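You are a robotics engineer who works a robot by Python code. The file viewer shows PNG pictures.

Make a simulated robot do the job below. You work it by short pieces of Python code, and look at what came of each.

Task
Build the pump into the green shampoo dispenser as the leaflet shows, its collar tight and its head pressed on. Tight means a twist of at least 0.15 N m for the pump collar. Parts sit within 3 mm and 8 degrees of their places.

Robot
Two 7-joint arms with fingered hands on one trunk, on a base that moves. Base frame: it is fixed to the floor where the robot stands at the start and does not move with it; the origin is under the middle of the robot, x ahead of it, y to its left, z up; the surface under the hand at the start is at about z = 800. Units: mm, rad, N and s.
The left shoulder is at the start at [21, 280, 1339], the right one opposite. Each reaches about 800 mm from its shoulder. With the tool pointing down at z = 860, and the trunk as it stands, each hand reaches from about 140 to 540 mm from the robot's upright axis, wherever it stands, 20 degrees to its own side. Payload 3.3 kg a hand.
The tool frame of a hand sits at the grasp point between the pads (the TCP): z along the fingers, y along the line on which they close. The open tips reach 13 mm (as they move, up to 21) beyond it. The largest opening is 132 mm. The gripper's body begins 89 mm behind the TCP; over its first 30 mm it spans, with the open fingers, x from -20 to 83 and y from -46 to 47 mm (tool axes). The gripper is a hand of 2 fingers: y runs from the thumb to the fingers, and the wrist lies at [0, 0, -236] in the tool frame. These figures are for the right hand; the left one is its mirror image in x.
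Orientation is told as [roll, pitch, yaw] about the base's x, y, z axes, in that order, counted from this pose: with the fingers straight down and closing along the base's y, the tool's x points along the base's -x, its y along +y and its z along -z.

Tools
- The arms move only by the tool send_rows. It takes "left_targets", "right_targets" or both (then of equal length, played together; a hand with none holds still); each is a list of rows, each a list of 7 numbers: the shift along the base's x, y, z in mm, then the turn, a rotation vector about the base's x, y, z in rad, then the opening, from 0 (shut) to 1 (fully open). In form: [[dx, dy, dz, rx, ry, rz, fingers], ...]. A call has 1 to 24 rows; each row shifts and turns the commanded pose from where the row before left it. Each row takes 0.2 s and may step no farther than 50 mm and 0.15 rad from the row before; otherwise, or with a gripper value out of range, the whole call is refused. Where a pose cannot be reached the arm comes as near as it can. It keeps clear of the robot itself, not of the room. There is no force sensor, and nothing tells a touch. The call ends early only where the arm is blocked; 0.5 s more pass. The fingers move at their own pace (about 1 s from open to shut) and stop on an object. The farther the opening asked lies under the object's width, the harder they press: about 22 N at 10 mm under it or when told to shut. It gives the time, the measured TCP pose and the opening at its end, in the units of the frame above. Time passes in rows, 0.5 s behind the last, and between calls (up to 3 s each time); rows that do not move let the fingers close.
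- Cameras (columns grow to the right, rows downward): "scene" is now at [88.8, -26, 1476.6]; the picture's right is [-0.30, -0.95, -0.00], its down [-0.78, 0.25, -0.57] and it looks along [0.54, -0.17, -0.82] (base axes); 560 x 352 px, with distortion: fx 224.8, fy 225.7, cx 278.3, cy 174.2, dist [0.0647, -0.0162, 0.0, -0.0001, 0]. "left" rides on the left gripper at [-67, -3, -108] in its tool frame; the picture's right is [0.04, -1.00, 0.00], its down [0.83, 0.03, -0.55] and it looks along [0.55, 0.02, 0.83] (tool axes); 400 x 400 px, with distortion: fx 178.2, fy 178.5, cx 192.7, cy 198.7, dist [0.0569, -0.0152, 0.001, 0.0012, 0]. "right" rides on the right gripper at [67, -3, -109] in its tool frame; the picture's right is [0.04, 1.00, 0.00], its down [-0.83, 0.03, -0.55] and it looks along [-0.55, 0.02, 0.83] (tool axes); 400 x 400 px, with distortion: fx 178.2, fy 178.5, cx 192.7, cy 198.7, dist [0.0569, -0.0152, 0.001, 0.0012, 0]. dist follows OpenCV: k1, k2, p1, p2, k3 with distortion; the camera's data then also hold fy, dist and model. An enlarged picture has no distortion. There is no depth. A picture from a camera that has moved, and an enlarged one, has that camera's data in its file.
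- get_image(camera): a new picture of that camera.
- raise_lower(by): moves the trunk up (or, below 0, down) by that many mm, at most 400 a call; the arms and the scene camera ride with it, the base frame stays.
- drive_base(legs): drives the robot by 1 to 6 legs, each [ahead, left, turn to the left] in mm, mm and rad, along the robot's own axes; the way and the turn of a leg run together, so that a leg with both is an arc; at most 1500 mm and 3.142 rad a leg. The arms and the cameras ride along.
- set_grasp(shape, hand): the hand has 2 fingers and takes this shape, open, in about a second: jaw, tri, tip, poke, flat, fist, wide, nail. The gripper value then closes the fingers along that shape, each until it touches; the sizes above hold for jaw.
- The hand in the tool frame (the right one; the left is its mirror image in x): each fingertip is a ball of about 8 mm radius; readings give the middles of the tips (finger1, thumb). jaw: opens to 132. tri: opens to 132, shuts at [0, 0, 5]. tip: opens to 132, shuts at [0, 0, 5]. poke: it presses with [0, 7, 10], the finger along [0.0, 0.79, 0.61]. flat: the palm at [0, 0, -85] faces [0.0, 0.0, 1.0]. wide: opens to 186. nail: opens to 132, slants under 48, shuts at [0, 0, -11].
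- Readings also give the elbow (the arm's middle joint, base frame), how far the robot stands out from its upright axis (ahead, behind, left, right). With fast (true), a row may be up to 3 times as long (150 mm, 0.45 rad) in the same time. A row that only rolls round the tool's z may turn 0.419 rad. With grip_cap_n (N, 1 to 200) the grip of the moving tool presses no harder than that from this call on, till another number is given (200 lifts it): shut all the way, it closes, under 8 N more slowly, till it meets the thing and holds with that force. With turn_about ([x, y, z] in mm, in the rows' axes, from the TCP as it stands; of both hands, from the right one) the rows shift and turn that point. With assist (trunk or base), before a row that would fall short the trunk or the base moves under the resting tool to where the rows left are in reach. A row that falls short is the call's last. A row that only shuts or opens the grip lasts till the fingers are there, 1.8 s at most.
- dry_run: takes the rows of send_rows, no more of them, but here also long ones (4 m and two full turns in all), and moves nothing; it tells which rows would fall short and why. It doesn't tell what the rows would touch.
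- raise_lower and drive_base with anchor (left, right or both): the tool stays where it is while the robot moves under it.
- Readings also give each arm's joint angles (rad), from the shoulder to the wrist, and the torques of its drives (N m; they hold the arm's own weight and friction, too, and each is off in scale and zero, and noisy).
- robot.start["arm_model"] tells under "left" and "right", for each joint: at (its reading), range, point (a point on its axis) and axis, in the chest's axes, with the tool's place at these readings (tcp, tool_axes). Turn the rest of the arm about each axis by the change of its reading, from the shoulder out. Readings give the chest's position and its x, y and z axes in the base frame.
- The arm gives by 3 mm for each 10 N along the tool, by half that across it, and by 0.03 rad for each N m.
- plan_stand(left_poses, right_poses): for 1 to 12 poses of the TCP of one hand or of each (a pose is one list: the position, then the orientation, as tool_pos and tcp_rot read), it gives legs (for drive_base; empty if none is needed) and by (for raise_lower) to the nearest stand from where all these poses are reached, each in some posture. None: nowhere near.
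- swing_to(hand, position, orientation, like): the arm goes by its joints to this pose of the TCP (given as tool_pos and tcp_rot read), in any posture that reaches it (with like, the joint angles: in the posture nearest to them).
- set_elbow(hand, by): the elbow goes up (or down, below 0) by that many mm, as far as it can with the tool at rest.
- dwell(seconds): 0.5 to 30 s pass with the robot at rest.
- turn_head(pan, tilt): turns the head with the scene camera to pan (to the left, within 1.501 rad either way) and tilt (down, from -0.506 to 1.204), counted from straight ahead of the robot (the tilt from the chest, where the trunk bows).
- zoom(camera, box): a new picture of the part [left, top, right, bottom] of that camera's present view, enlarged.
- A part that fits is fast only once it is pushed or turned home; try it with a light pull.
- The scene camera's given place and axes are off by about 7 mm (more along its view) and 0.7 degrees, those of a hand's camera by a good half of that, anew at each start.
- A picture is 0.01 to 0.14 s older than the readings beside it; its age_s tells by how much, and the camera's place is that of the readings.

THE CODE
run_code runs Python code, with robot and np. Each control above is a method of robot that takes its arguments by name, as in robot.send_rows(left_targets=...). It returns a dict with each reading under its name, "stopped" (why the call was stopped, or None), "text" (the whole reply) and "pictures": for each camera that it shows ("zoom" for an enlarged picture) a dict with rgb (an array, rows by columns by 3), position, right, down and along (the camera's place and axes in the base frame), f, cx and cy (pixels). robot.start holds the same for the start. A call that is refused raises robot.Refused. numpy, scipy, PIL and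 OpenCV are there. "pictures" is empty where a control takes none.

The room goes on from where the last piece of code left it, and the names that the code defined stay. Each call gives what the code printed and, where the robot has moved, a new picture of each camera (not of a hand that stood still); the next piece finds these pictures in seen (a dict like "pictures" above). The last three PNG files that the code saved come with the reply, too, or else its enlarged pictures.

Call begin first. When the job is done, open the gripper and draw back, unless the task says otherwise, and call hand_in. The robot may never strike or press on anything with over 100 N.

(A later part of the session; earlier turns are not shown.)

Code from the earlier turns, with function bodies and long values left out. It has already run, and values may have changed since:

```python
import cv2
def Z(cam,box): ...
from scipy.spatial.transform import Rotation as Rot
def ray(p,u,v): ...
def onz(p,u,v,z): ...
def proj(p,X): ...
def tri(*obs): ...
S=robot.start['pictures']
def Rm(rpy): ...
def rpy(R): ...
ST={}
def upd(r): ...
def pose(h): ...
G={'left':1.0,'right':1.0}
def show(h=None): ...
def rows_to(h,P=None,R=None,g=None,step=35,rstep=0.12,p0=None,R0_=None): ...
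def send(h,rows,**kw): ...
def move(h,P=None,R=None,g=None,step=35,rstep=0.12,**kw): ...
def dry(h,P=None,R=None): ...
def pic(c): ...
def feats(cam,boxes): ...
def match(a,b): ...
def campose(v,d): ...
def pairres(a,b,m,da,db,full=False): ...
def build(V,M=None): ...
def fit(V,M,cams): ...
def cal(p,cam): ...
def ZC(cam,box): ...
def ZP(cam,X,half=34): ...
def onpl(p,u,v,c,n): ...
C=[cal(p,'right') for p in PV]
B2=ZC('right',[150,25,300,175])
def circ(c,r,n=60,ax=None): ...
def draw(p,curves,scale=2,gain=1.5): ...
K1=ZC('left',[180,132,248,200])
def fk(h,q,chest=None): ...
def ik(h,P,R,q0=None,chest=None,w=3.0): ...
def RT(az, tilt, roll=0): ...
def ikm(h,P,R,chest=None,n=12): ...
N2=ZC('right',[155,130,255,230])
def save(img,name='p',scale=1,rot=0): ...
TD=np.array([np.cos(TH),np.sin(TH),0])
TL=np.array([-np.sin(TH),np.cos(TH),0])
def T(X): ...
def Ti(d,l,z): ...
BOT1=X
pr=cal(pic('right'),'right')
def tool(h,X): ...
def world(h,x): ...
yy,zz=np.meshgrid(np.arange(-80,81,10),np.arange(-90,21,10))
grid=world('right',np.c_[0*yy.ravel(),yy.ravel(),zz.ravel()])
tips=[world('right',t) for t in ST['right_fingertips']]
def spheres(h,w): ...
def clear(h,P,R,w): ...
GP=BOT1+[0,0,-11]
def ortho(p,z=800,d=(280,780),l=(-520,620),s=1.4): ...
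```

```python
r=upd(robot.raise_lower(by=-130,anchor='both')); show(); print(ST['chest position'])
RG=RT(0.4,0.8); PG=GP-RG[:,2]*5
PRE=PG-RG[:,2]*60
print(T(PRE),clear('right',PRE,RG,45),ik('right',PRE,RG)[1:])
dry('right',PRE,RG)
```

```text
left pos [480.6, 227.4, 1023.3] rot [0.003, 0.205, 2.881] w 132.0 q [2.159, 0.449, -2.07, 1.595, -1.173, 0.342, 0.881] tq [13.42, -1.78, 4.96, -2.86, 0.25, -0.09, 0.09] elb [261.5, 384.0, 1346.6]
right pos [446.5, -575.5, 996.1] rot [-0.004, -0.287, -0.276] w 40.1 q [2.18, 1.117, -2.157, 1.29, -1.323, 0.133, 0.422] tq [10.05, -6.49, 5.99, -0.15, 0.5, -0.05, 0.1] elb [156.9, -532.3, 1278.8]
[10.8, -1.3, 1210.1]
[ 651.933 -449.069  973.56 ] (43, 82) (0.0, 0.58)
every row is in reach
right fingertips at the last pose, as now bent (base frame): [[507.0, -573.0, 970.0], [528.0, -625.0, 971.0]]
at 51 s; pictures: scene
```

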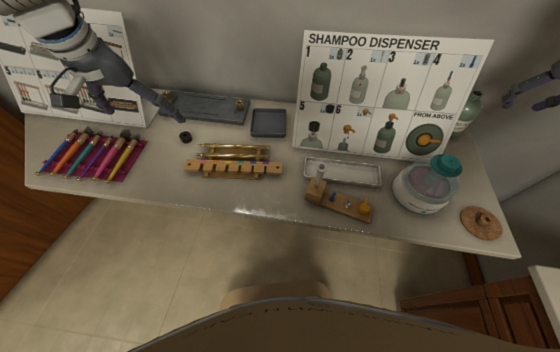

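```python
def goto(h,P,R=None,g=None,step=30,rstep=0.1,tol=0.6,it=2,**kw):
    r=move(h,P,R,g,step,rstep,**kw)
    for i in range(it):
        if r['stopped']: break
        p,Rc=pose(h)
        if np.linalg.norm(p-P)<tol and (R is None or np.linalg.norm(Rot.from_matrix(R@Rc.T).as_rotvec())<0.004): break
        r=move(h,P,R,g,step,rstep)
    return r
r=goto('right',PRE,RG,g=0.33,step=20)
show('right'); print(PRE,rpy(RG))
N4=ZP('right',BOT1+[0,0,-10],70)
cs=[circ(BOT1,13),circ([BOT1[0],BOT1[1],800],36),np.array([PG+RG[:,2]*5+RG[:,1]*y for y in range(-22,23,2)])]
save(draw(N4,cs),'b')
```

```text
right pos [515.4, -602.4, 973.0] rot [0.002, -0.802, 0.395] w 43.1 q [1.855, 1.269, -2.135, 0.984, -0.571, 0.646, -0.325] tq [9.29, -3.85, 5.72, -0.46, 1.02, 0.3, 0.08] elb [133.1, -550.9, 1225.7]
[ 514.858 -601.333  973.56 ] [ 0.  -0.8  0.4]
at 55 s; pictures: scene, right, b_4.png
```

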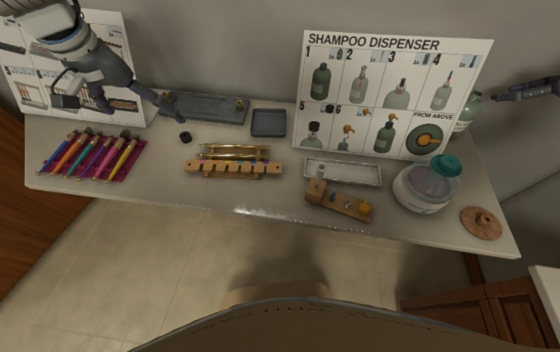

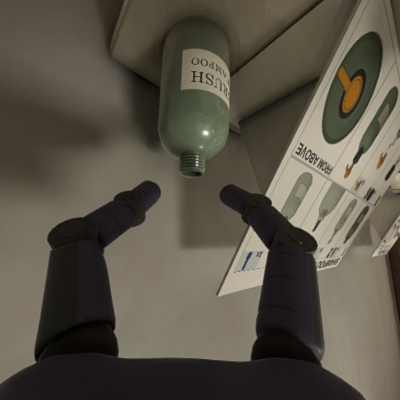

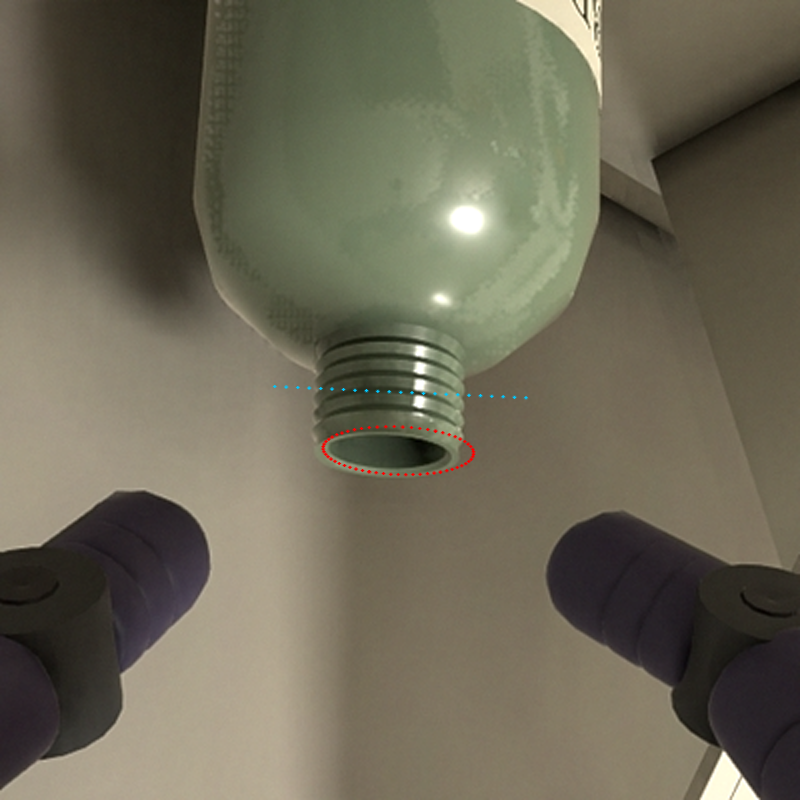

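```python
X,e=tri((N2,408/2,705/2),(N4,387/2,451/2)); print(X,e)
BOT1=X; GP=BOT1+[0,0,-10]; PG=GP-RG[:,2]*5
r=goto('right',PG,RG,step=10,it=1)
show('right'); print(PG)
N5=ZP('right',BOT1+[0,0,-10],70)
cs=[circ(BOT1,12.5)]+[world('right',t) for t in ST['right_fingertips']]
save(draw(N5,cs),'b')
```

```text
[ 560.405 -583.813  938.297] [0.33, 0.33]
right pos [556.4, -585.0, 931.9] rot [0.0, -0.799, 0.405] w 43.1 q [1.597, 1.093, -2.058, 0.78, -0.379, 0.7, -0.216] tq [11.14, -0.66, 5.15, -0.84, 1.06, 0.21, 0.07] elb [180.5, -528.0, 1199.5]
[ 557.101 -585.21   931.78 ]
at 57 s; pictures: scene, right, b_5.png
```

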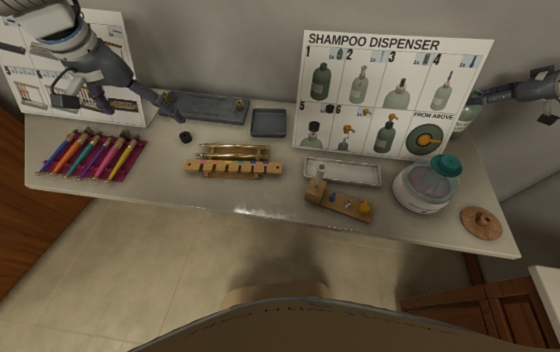

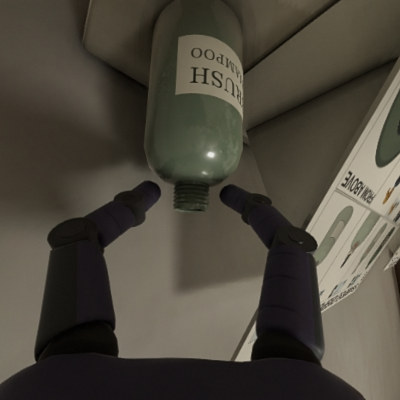

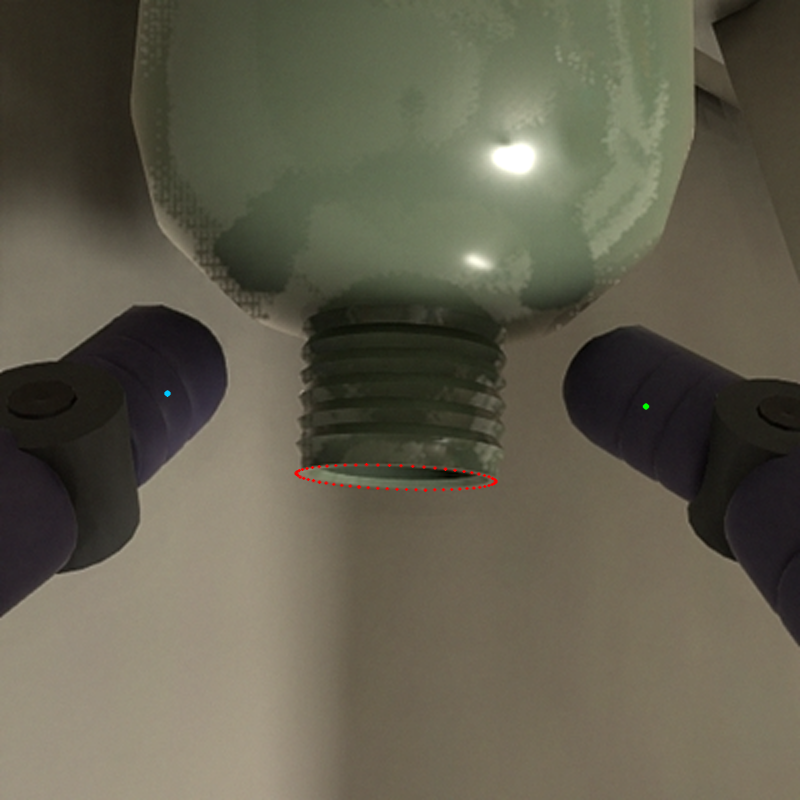

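```python
r=send('right',[[0.5,0.2,1.5,0,0,0,G['right']]])
r=send('right',[[0,0,0,0,0,0,0.22],[0,0,0,0,0,0,0.0]]); show('right'); print(ST['right_fingertips'])
g1=ZP('right',BOT1+[0,0,-10],70)
r=send('right',[[0,0,4,0,0,0,0]]*3); show('right')
g2=ZP('right',BOT1+[0,0,2],70)
save(np.hstack([draw(g1,[],1.5),draw(g2,[],1.5)]),'b')
```

```text
right pos [558.2, -584.2, 933.1] rot [0.0, -0.8, 0.405] w 25.8 q [1.606, 1.091, -2.059, 0.782, -0.386, 0.696, -0.218] tq [11.8, -0.3, 5.12, -1.19, 1.05, 0.33, 0.1] elb [181.8, -529.0, 1200.7]
[[-0.1, 16.9, 3.8], [0.1, -18.5, 2.8]]
right pos [557.0, -585.0, 944.8] rot [0.0, -0.8, 0.405] w 25.7 q [1.655, 1.101, -2.073, 0.799, -0.424, 0.695, -0.23] tq [12.61, -1.55, 6.29, -1.29, 1.59, 0.42, 0.1] elb [178.4, -525.8, 1206.2]
at 60 s; pictures: scene, right, b_6.png
```

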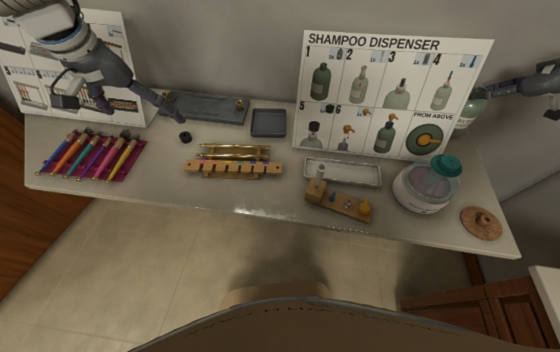

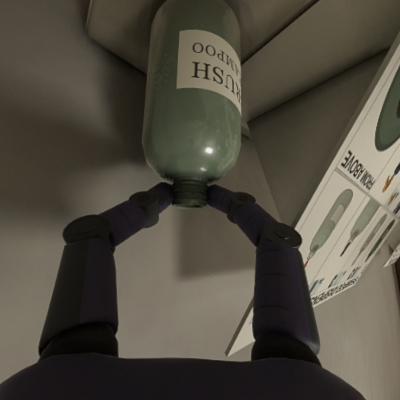

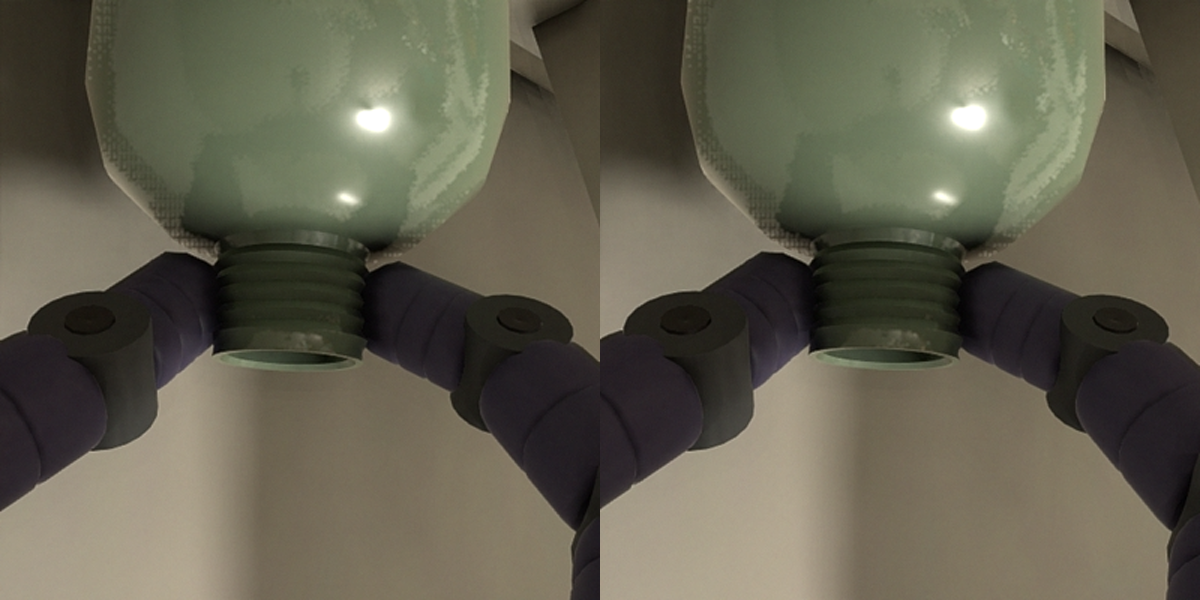

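```python
off=pose('right')[0]-np.array([BOT1[0],BOT1[1],944.8]); print(off)
SPOT=Ti(368,70,0)
WP=[(Ti(590,-438,955),0.4),(Ti(575,-438,1090),0.3),(Ti(470,-250,1090),0.3),(Ti(400,-60,1090),0.5),(Ti(368,70,1080),0.6),(Ti(368,70,933),0.6)]
q=None
for P,az in WP:
    q,e,m=ik('right',P,RT(az,0.8),q0=q); print(P.round(),q,e,m,fk('right',q)[2][[3,5]].round().tolist())
rows=[];p0,Rp=pose('right')
for P,az in WP:
    rows+=rows_to('right',P,RT(az,0.8),0,1e4,10,p0,Rp); p0,Rp=P,RT(az,0.8)
print(robot.dry_run(right_targets=[[float(x) for x in q] for q in rows])['text'])
```

```text
[-3.405 -1.187  0.   ]
[ 458. -575.  955.] [ 0.918  1.506 -1.004  1.333 -0.752  0.397 -0.443] 0.0 0.71 [[68.0, -569.0, 1196.0], [302.0, -641.0, 1120.0]]
[ 443. -571. 1090.] [ 1.663  1.549 -1.2    1.447 -1.257  0.239 -0.315] 0.1 0.21 [[57.0, -571.0, 1224.0], [281.0, -621.0, 1255.0]]
[ 390. -362. 1090.] [ 1.838  1.528 -1.264  2.448 -1.275 -0.052  0.672] 0.1 0.07 [[61.0, -570.0, 1229.0], [228.0, -412.0, 1255.0]]
[ 371. -161. 1090.] [ 2.814  0.446 -2.566  2.513 -0.375 -0.265  1.253] 18.9 0.0 [[140.0, -392.0, 1456.0], [244.0, -239.0, 1264.0]]
[ 374.  -27. 1080.] [ 2.29   0.215 -1.804  2.367 -1.033 -0.38   1.589] 0.1 0.15 [[252.0, -315.0, 1393.0], [234.0, -122.0, 1245.0]]
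[374. -27. 933.] [ 1.747  0.146 -1.97   2.267 -1.061 -0.91   1.402] 0.1 0.25 [[315.0, -297.0, 1245.0], [234.0, -123.0, 1098.0]]
right hand would fall short: row 4, 5, 6 (row 4: joint 4 at its end (1 is at the shoulder); short by 175.0 mm and 0.175 rad; another posture of the arm reaches the last pose; with assist the robot looks for a place from which the rows are in reach)
right fingertips at the last pose, as now bent (base frame): [[366.0, -11.0, 931.0], [386.0, -41.0, 932.0]]
at 60 s; pictures: scene
```

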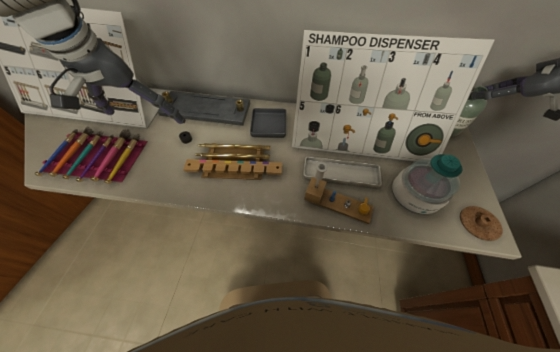

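```python
r=move('right',Ti(660,-432,950),RG,step=10)
if not r['stopped']: r=move('right',Ti(580,-440,962),RG,step=15)
show('right')
r=upd(robot.raise_lower(by=130)); show()
WP=[(Ti(540,-260,1090),0.3),(Ti(480,-60,1090),0.4),(Ti(400,70,1080),0.5),(Ti(368,70,1040),0.5),(Ti(368,70,933),0.5)]
q=None
for P,az in WP:
    q,e,m=ik('right',P,RT(az,0.8),q0=q); print(P.round(),q,e,m,fk('right',q)[2][[3,5]].round().tolist())
rows=[];p0,Rp=pose('right')
for P,az in WP:
    rows+=rows_to('right',P,RT(az,0.8),0,1e4,10,p0,Rp); p0,Rp=P,RT(az,0.8)
print(robot.dry_run(right_targets=[[float(x) for x in q] for q in rows])['text'])
```

```text
right pos [445.1, -572.2, 963.0] rot [-0.003, -0.798, 0.403] w 25.7 q [1.902, 1.587, -1.997, 1.443, -0.73, 0.38, -0.393] tq [7.45, -4.86, 8.87, 0.6, 1.63, 0.59, 0.05] elb [45.8, -571.3, 1204.9]
left pos [480.4, 227.8, 1150.8] rot [0.003, 0.205, 2.88] w 132.0 q [1.943, 0.485, -1.719, 1.494, -1.463, 0.183, 0.754] tq [14.68, -0.12, 6.18, -1.74, 0.01, 0.1, 0.06] elb [274.8, 393.7, 1430.5]
right pos [445.9, -573.1, 1092.1] rot [-0.002, -0.796, 0.402] w 25.7 q [1.915, 1.573, -2.028, 1.428, -0.728, 0.389, -0.389] tq [8.41, -4.32, 9.14, 1.15, 1.54, 0.47, 0.07] elb [47.4, -573.5, 1336.9]
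[ 455. -390. 1090.] [ 0.878  1.443 -0.962  2.09  -0.743 -0.306  0.143] 0.0 0.42 [[78.0, -566.0, 1313.0], [293.0, -440.0, 1255.0]]
[ 449. -181. 1090.] [ 1.572  0.821 -1.685  2.266 -0.974 -0.735  0.827] 0.0 0.25 [[241.0, -474.0, 1336.0], [292.0, -247.0, 1255.0]]
[ 405.  -35. 1080.] [ 1.808  0.147 -1.962  2.189 -1.07  -0.807  1.46 ] 0.1 0.32 [[308.0, -297.0, 1397.0], [256.0, -116.0, 1245.0]]
[ 374.  -27. 1040.] [ 1.724  0.    -2.055  2.198 -1.151 -0.948  1.66 ] 0.1 0.31 [[312.0, -255.0, 1370.0], [225.0, -108.0, 1205.0]]
[374. -27. 933.] [ 0.316  0.334 -1.237  1.95   0.401 -1.132 -1.137] 0.0 0.56 [[118.0, -350.0, 1072.0], [225.0, -108.0, 1098.0]]
every row is in reach
right fingertips at the last pose, as now bent (base frame): [[368.0, -10.0, 930.0], [385.0, -42.0, 931.0]]
at 65 s; pictures: scene, right, left
```

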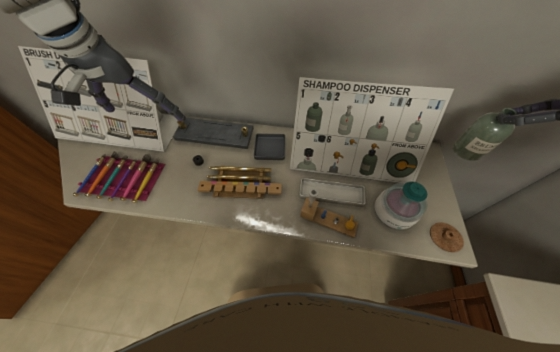

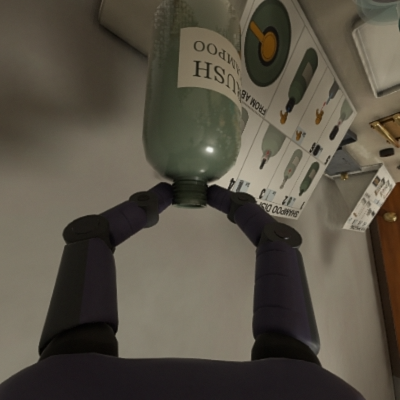

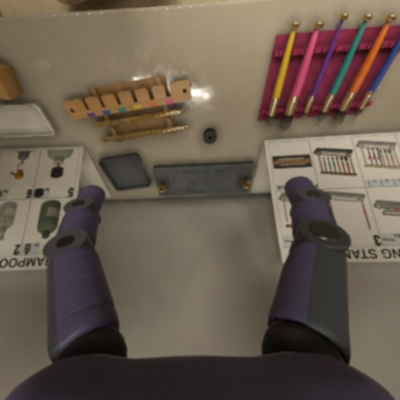

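```python
def path(h,wps,step=25,rstep=0.08,g=None,**kw):
    rows=[];p0,Rp=pose(h)
    for P,R in wps:
        R=Rp if R is None else R
        rows+=rows_to(h,P,R,g,step,rstep,p0,Rp); p0,Rp=np.array(P,float),R
    return send(h,rows,**kw)
r=path('right',[(Ti(545,-425,1102),RG),(Ti(535,-260,1105),RT(0.3,0.8)),(Ti(480,-60,1105),RT(0.4,0.8)),(Ti(400,70,1095),RT(0.5,0.8)),(Ti(366,72,1040),RT(0.5,0.8))],step=22)
show('right')
```

```text
right pos [369.8, -22.2, 1041.0] rot [0.004, -0.801, 0.49] w 25.5 q [1.765, -0.073, -2.073, 2.218, -1.208, -0.937, 1.805] tq [11.76, 0.17, 5.65, 0.85, -0.31, -1.05, 0.11] elb [306.5, -232.3, 1381.5]
at 73 s; pictures: scene, right
```

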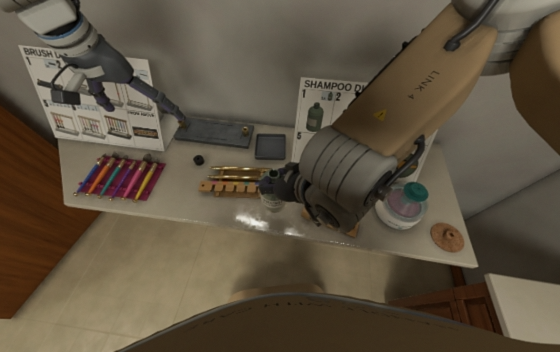

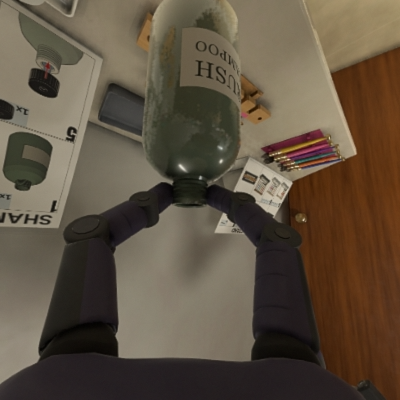

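```python
def RL(az,tilt): return RT(az,tilt,np.pi)
SPOT=Ti(368,80,0); print(SPOT)
for az in (-1.5,-1.2,-0.9):
    for dist,z in ((120,950),(0,865)):
        R=RL(az,0.8); P=SPOT+[-dist*np.cos(az),-dist*np.sin(az),z]
        print(az,dist,ik('left',P,R))
az=-1.2; R=RL(az,0.8); P=SPOT+[-130*np.cos(az),-130*np.sin(az),950]
dry('left',P,R)
```

```text
[376.206 -17.118   0.   ]
-1.5 120 (array([ 0.978,  0.753, -1.382,  1.707, -0.768,  0.074, -0.755]), 0.0, 0.7)
-1.5 0 (array([ 0.814,  0.297, -1.341,  1.229, -0.706, -0.034, -0.963]), 0.0, 0.7)
-1.2 120 (array([ 0.641,  0.823, -1.145,  2.046, -0.689, -0.376, -0.579]), 0.0, 0.47)
-1.2 0 (array([ 0.587,  0.342, -1.169,  1.464, -0.565, -0.389, -0.887]), 0.0, 0.74)
-0.9 120 (array([ 0.23 ,  0.687, -0.918,  2.247, -0.556, -0.864, -0.646]), 0.0, 0.27)
-0.9 0 (array([ 0.426,  0.317, -1.158,  1.598, -0.266, -0.675, -0.888]), 0.0, 0.72)
every row is in reach
left fingertips at the last pose, as now bent (base frame): [[261.0, 72.0, 947.0], [400.0, 126.0, 948.0]]
at 73 s; pictures: scene
```

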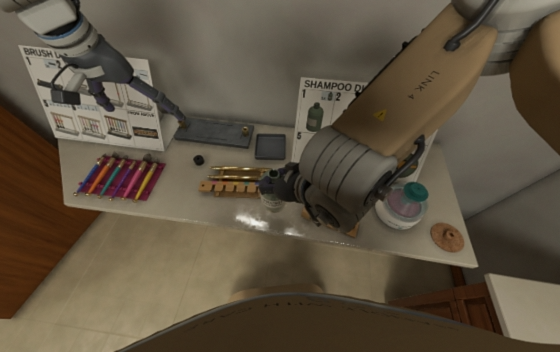

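```python
az=-1.45; R=RL(az,0.8); P=SPOT+[-150*np.cos(az),-150*np.sin(az),940]
r=path('left',[([380,200,1050],RL(-1.2,0.6)),(P,R)],step=30,rstep=0.1)
r=move('right',SPOT+[-3,-1.5,960],RT(0.45,0.8),step=15)
show()
q1=ZP('left',SPOT+[0,0,880],90)
save(draw(q1,[circ(SPOT+[0,0,800],36),circ(SPOT+[0,0,827],36),circ(SPOT+[0,0,965],12.5)]),'b')
```

```text
left pos [357.4, 130.7, 943.4] rot [-0.003, 0.802, 1.69] w 132.0 q [1.276, 0.853, -1.934, 1.819, -0.363, 0.122, -0.614] tq [11.34, 1.58, 6.02, 0.75, 0.88, 0.41, -0.01] elb [219.1, 481.7, 1267.1]
right pos [373.7, -19.5, 961.2] rot [-0.009, -0.8, 0.462] w 25.5 q [1.543, -0.087, -2.238, 1.998, -0.944, -1.091, 1.534] tq [13.04, -0.19, 6.13, 1.69, 0.1, -1.05, 0.09] elb [308.4, -231.5, 1312.7]
at 79 s; pictures: scene, right, left, b_7.png
```

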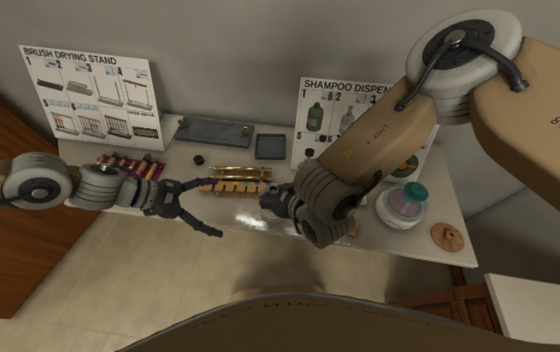

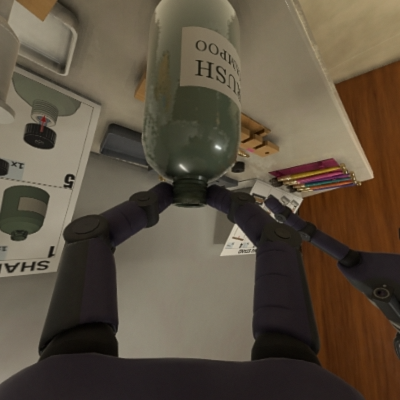

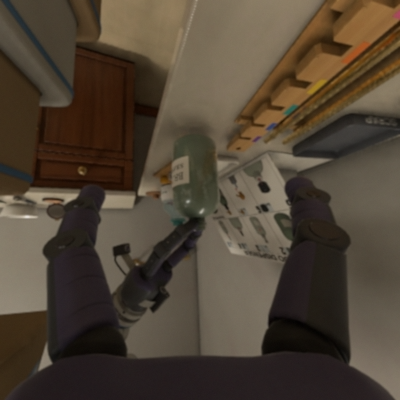

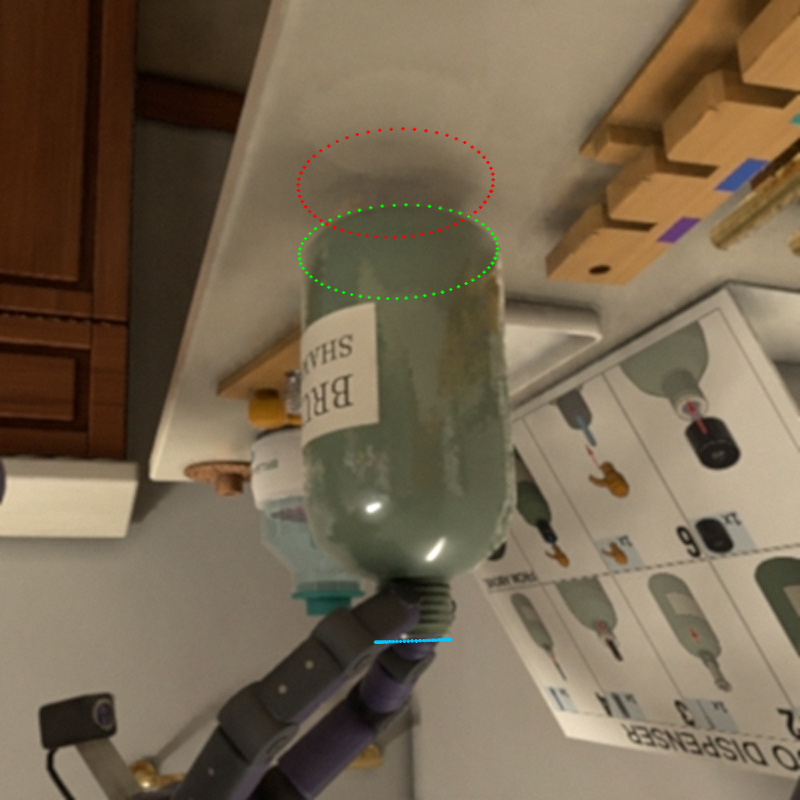

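```python
r=send('right',[[0,0,-5,0,0,0,0]]*4+[[0,0,-2,0,0,0,0]]*3); show('right')
for i in range(3):
    r=send('right',[[0,0,-1,0,0,0,0]]); show('right')
q1=ZP('left',SPOT+[0,0,870],70)
save(draw(q1,[circ(SPOT+[0,0,800],36),circ(SPOT+[0,0,938.5],12.5)]),'b')
```

```text
right pos [374.9, -19.7, 935.1] rot [-0.002, -0.803, 0.454] w 25.6 q [1.468, -0.035, -2.286, 1.934, -0.705, -1.129, 1.283] tq [11.58, -0.56, 4.89, 1.5, 0.41, -0.28, 0.03] elb [306.2, -245.8, 1287.9]
right pos [375.0, -20.0, 934.7] rot [-0.001, -0.807, 0.455] w 25.6 q [1.47, -0.035, -2.292, 1.934, -0.698, -1.131, 1.281] tq [11.05, -0.72, 4.31, 1.76, 0.35, -0.07, 0.03] elb [306.2, -245.8, 1287.9]
right pos [374.8, -20.2, 934.9] rot [0.001, -0.807, 0.455] w 25.6 q [1.473, -0.035, -2.297, 1.934, -0.688, -1.127, 1.276] tq [10.93, -0.62, 3.96, 1.3, 0.25, 0.06, 0.04] elb [308.3, -247.5, 1291.8]
right pos [375.0, -19.9, 934.4] rot [-0.001, -0.806, 0.454] w 25.6 q [1.463, -0.023, -2.285, 1.934, -0.682, -1.133, 1.251] tq [9.38, -0.24, 3.93, 1.43, 0.1, 0.46, 0.13] elb [308.4, -250.1, 1284.4]
at 83 s; pictures: scene, right, b_8.png
```

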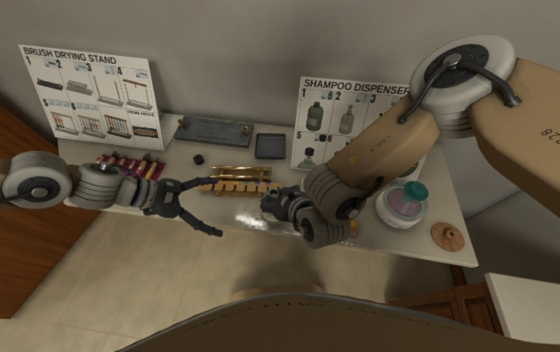

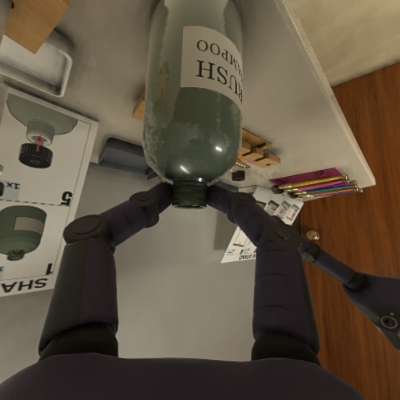

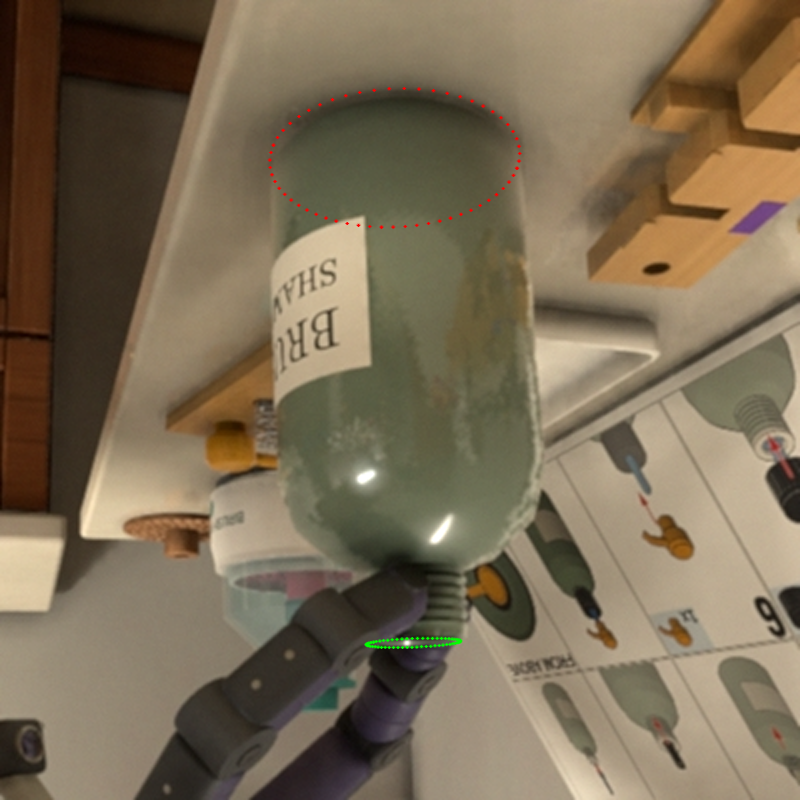

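```python
r=send('right',[[0,0,1.5,0,0,0,0]]*2)
r=send('right',[[0,0,0,0,0,0,0.22],[0,0,0,0,0,0,0.3],[0,0,0,0,0,0,0.36]])
p,R=pose('right')
r=move('right',p-R[:,2]*35+[0,0,35],step=12)
show('right')
m1=ZP('right',SPOT+[0,0,930],45); m2=ZP('left',SPOT+[0,0,930],34)
save(np.hstack([draw(m1,[circ(SPOT+[0,0,938.5],12.5)]),draw(m2,[circ(SPOT+[0,0,938.5],12.5)])]),'b')
```

```text
right pos [352.2, -31.3, 993.0] rot [-0.002, -0.802, 0.454] w 48.0 q [1.504, -0.087, -2.075, 2.15, -1.456, -1.107, 1.936] tq [11.02, -0.97, 5.35, 1.58, -0.27, -0.34, 0.1] elb [308.9, -227.4, 1301.4]
at 86 s; pictures: scene, right, b_9.png
```

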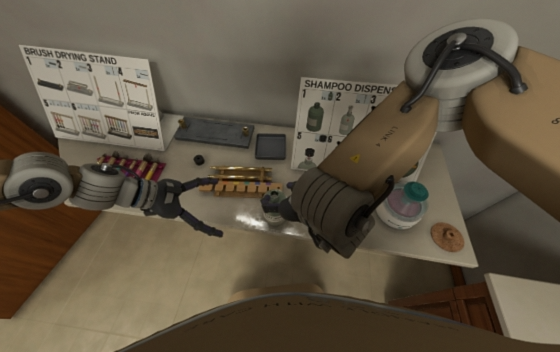

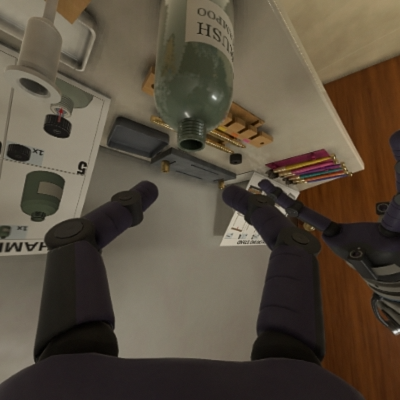

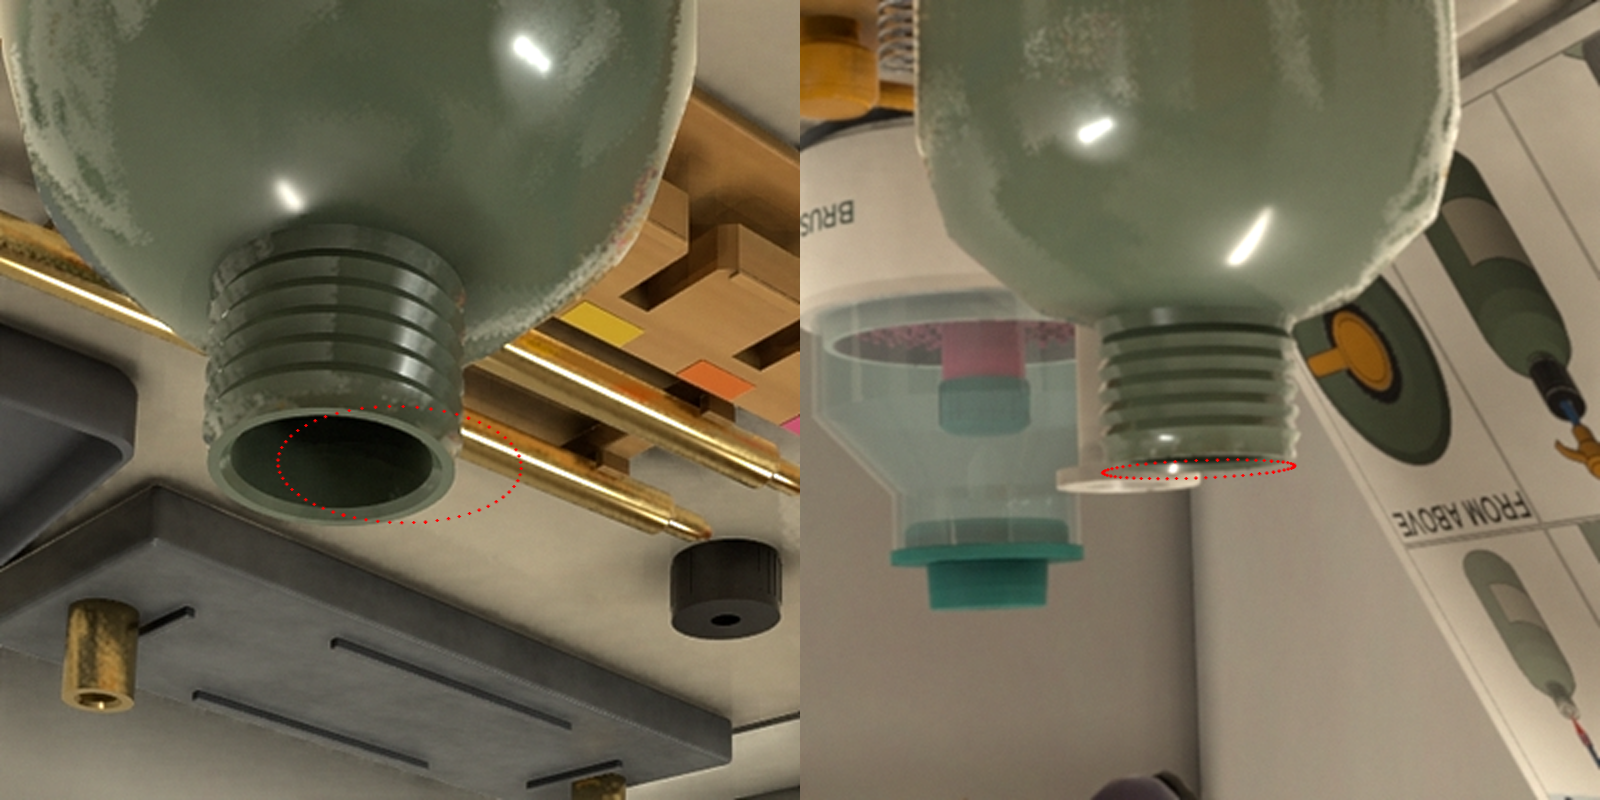

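```python
X,e=tri((m1,332/2,467/2),(m2,400/2,468/2)); print('mouth',X,e); MOUTH=X
u1=ZC('right',[0,10,110,120])
print(tri((m2,(1128-800)/2,485/2),(cal(B2['raw'],'right'),343,110)))
print('collar',tri((m1,726/2,619/2),(cal(K1['raw'],'left'),204,215)))
save(draw(u1,[circ([373.5,-132.5,931],12),circ([373.5,-132.5,900],8)]),'b')
print(ST['chest position'],ST['robot x, y, heading'])
```

```text
mouth [377.708 -23.727 938.595] [0.87, 0.87]
(array([ 375.178, -131.727,  930.179]), [1.14, 1.14])
collar (array([616.175, 234.183, 816.619]), [1.33, 1.33])
[5.7, 2.1, 1337.2] [2.6, 3.5, -0.003]
at 86 s; pictures: b_10.png
```

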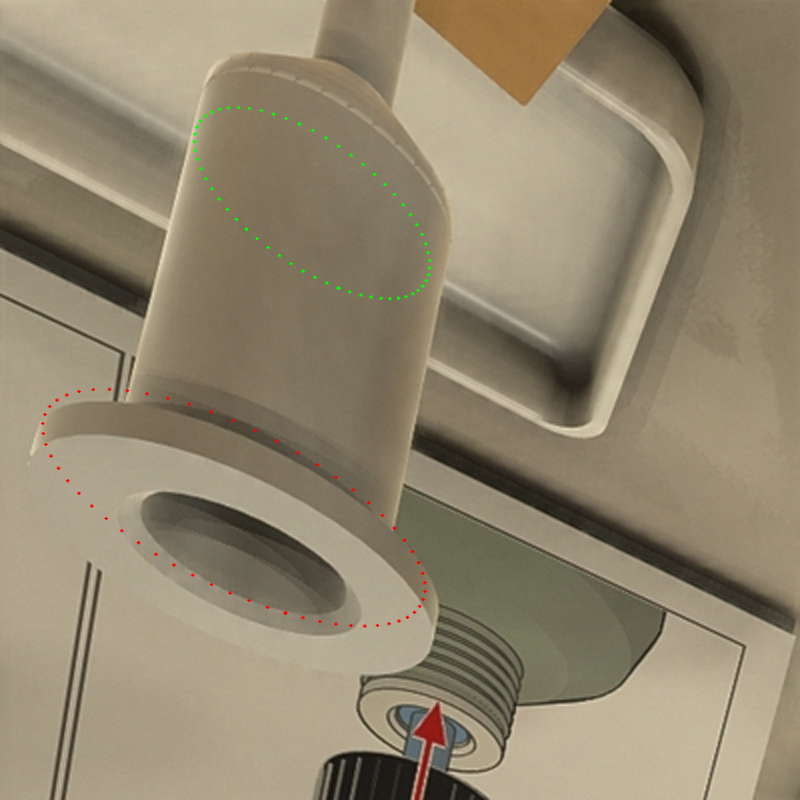

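```python
RV=RT(0,0)
r=path('right',[([360,-90,1010],RT(0.2,0.35)),([373.5,-132.5,965],RV)],step=20,g=0.3)
r=goto('right',np.array([373.5,-132.5,965]),RV,it=1)
show('right')
u2=ZP('right',[373.5,-132.5,915],45)
save(draw(u2,[circ([373.5,-132.5,931],12.5),circ([373.5,-132.5,897],8.5),circ([373.5,-132.5,845.5],3)]),'b')
```

```text
right pos [373.0, -131.4, 966.1] rot [-0.003, 0.009, 0.005] w 38.5 q [1.625, 0.187, -1.972, 1.616, -1.178, 0.037, 1.421] tq [13.19, -0.67, 5.61, 0.48, 0.05, 0.15, 0.07] elb [313.7, -308.5, 1351.7]
at 91 s; pictures: scene, right, b_11.png
```

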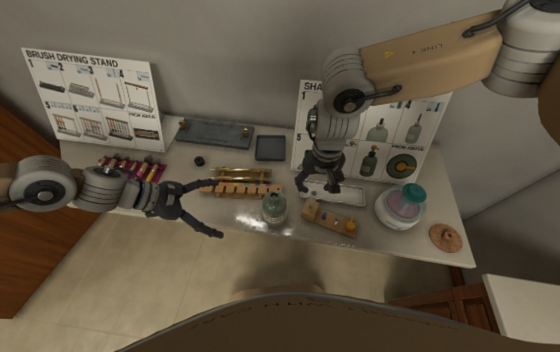

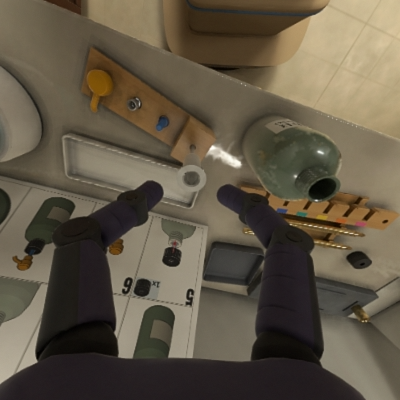

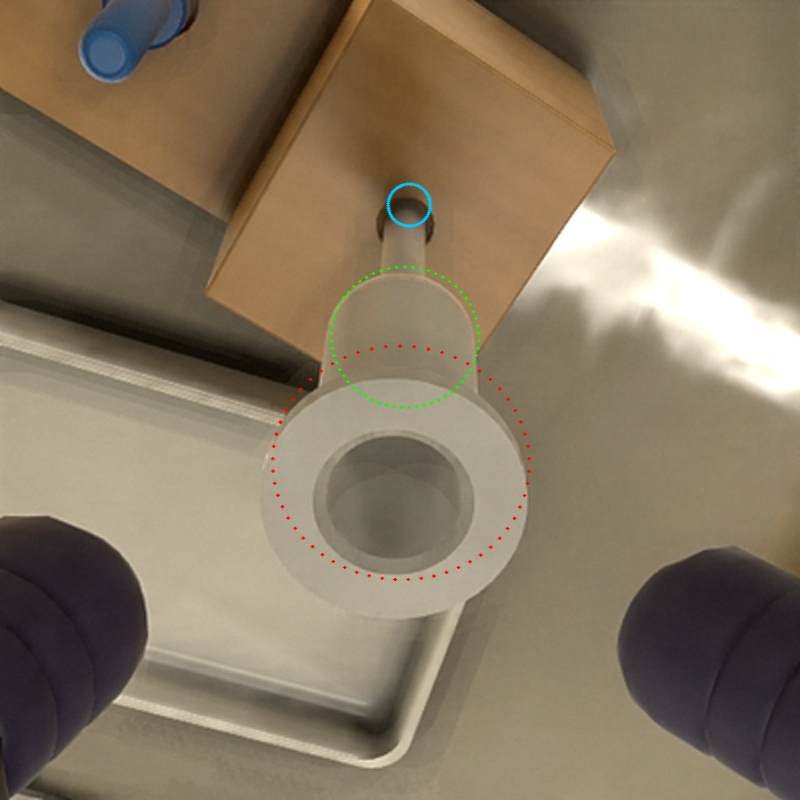

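```python
X,e=tri((u2,394/2,501/2),(u1,238/2,560/2)); print(X,e)
print(tri((u2,394/2,501/2),(m2,(1128-800)/2,485/2)), tri((u2,394/2,501/2),(cal(B2['raw'],'right'),343,110)))
m3=ZP('right',MOUTH,36)
s1=ZP('scene',[373.5,-132.5,940],30)
tips=[world('right',t) for t in ST['right_fingertips']]
i2=draw(s1,[circ(X,12.5)]+tips); i2=cv2.resize(i2,(1280,800))[:,240:1040]
save(np.hstack([draw(m3,[circ(MOUTH,12.5)]),i2]),'b')
```

```text
[ 375.923 -133.061  933.381] [0.15, 0.15]
(array([ 376.736, -132.933,  930.83 ]), [0.5, 0.5]) (array([ 374.413, -132.932,  932.841]), [1.66, 1.66])
at 91 s; pictures: b_12.png
```

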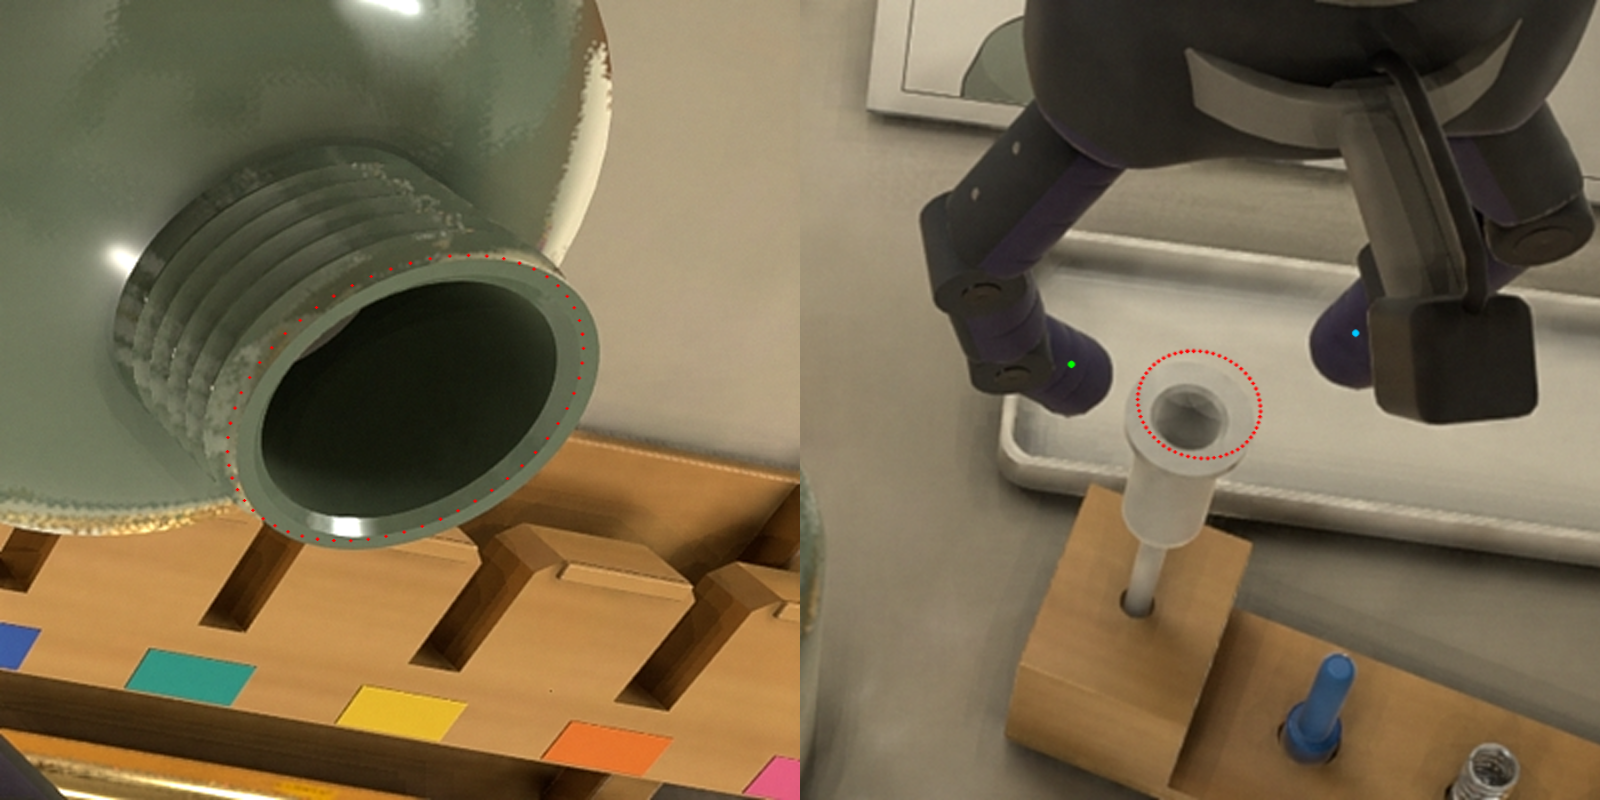

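```python
FL=np.array([376,-133,932.8])
r=goto('right',FL+[0,0,-7],RV,step=10,it=2)
show('right')
u3=ZP('right',FL+[0,0,-8],55); s1=ZP('scene',FL,30)
tips=[world('right',t) for t in ST['right_fingertips']]
i2=draw(s1,[circ(FL,12.5)]+tips); i2=cv2.resize(i2,(1280,800))[:,240:1040]
save(np.hstack([draw(u3,[circ(FL,12.7)]+tips),i2]),'b')
```

```text
right pos [376.4, -134.5, 923.7] rot [-0.008, -0.007, 0.001] w 38.5 q [1.531, 0.166, -2.018, 1.532, -1.119, -0.037, 1.372] tq [13.45, 0.01, 5.56, 0.93, 0.13, 0.07, 0.07] elb [309.6, -305.9, 1318.9]
at 94 s; pictures: scene, right, b_13.png
```

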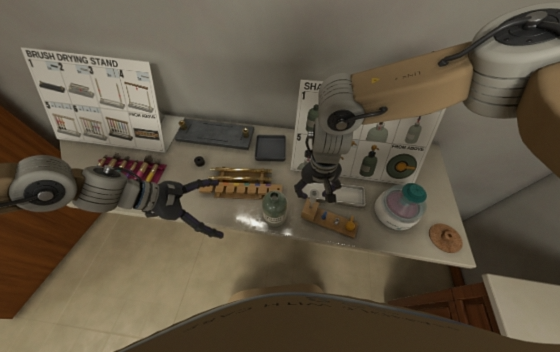

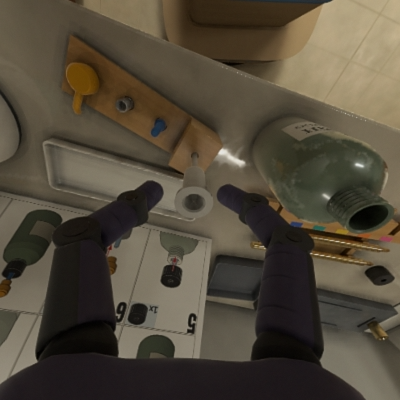

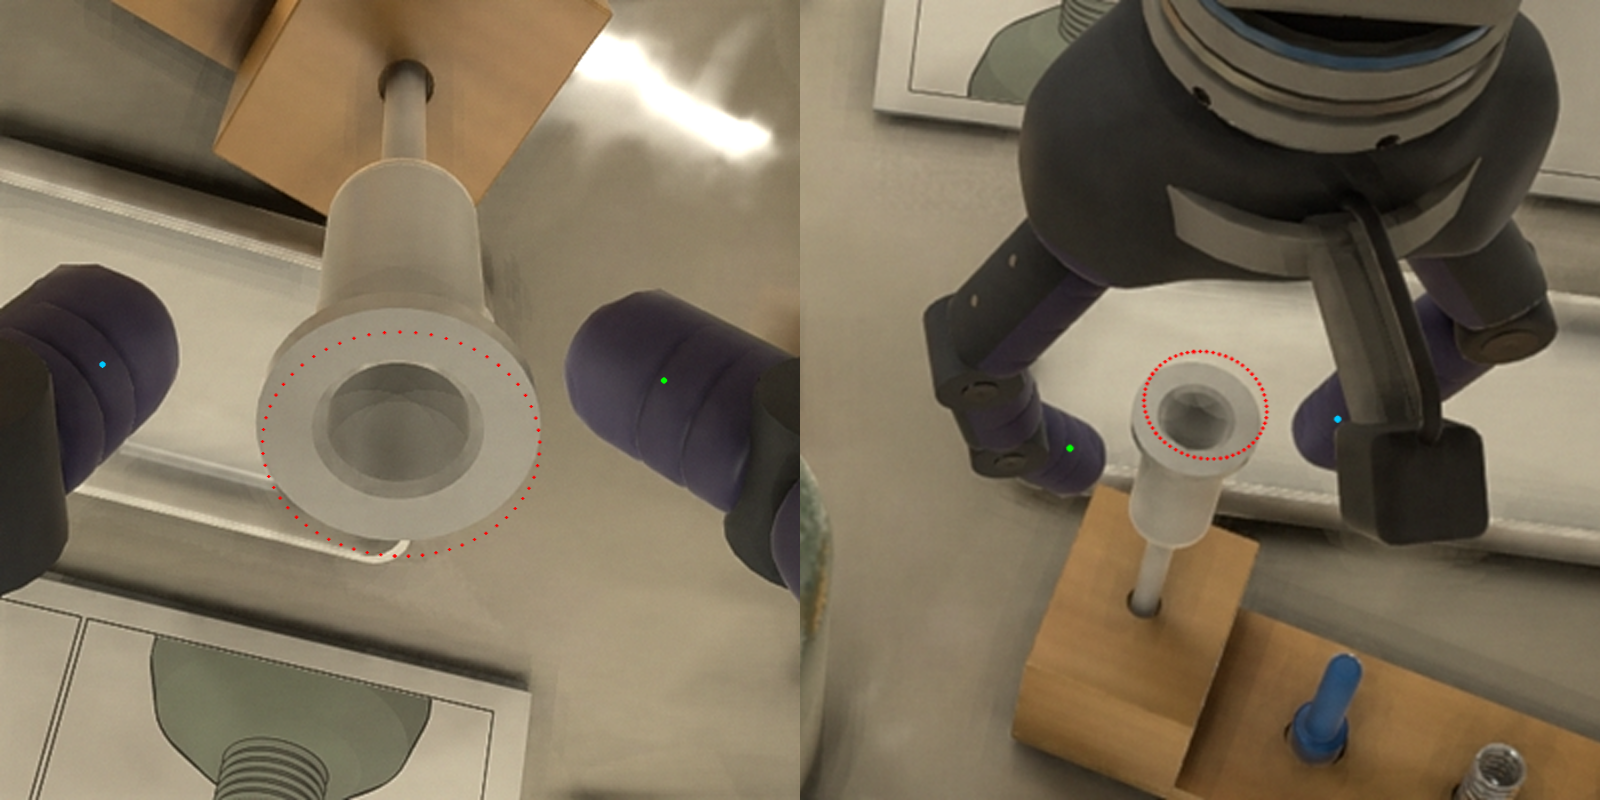

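```python
r=send('right',[[-0.8,2.2,0.5,0,0,0,G['right']]]); show('right')
r=send('right',[[0,0,0,0,0,0,0.2]],grip_cap_n=7)
r=send('right',[[0,0,0,0,0,0,0.0]]); show('right'); print(ST['right_fingertips'])
u4=ZP('right',FL+[0,0,-8],55); s1=ZP('scene',FL,30)
tips=[world('right',t) for t in ST['right_fingertips']]
i2=draw(s1,[circ(FL,12.5)]+tips); i2=cv2.resize(i2,(1280,800))[:,240:1040]
save(np.hstack([draw(u4,[circ(FL,12.7)]+tips),i2]),'b')
```

```text
right pos [375.2, -132.0, 925.3] rot [-0.008, -0.007, -0.001] w 38.5 q [1.531, 0.161, -2.014, 1.534, -1.122, -0.037, 1.379] tq [14.03, -0.88, 5.75, 1.02, -0.04, 0.13, 0.12] elb [309.7, -300.8, 1321.3]
right pos [375.4, -131.9, 925.1] rot [-0.006, -0.007, 0.0] w 16.0 q [1.531, 0.161, -2.016, 1.532, -1.121, -0.037, 1.377] tq [13.69, -0.28, 5.54, 0.77, 0.0, 0.08, 0.11] elb [309.7, -300.8, 1321.3]
[[0.0, 14.9, 4.9], [-0.5, -14.4, 4.7]]
at 96 s; pictures: scene, right, b_14.png
```

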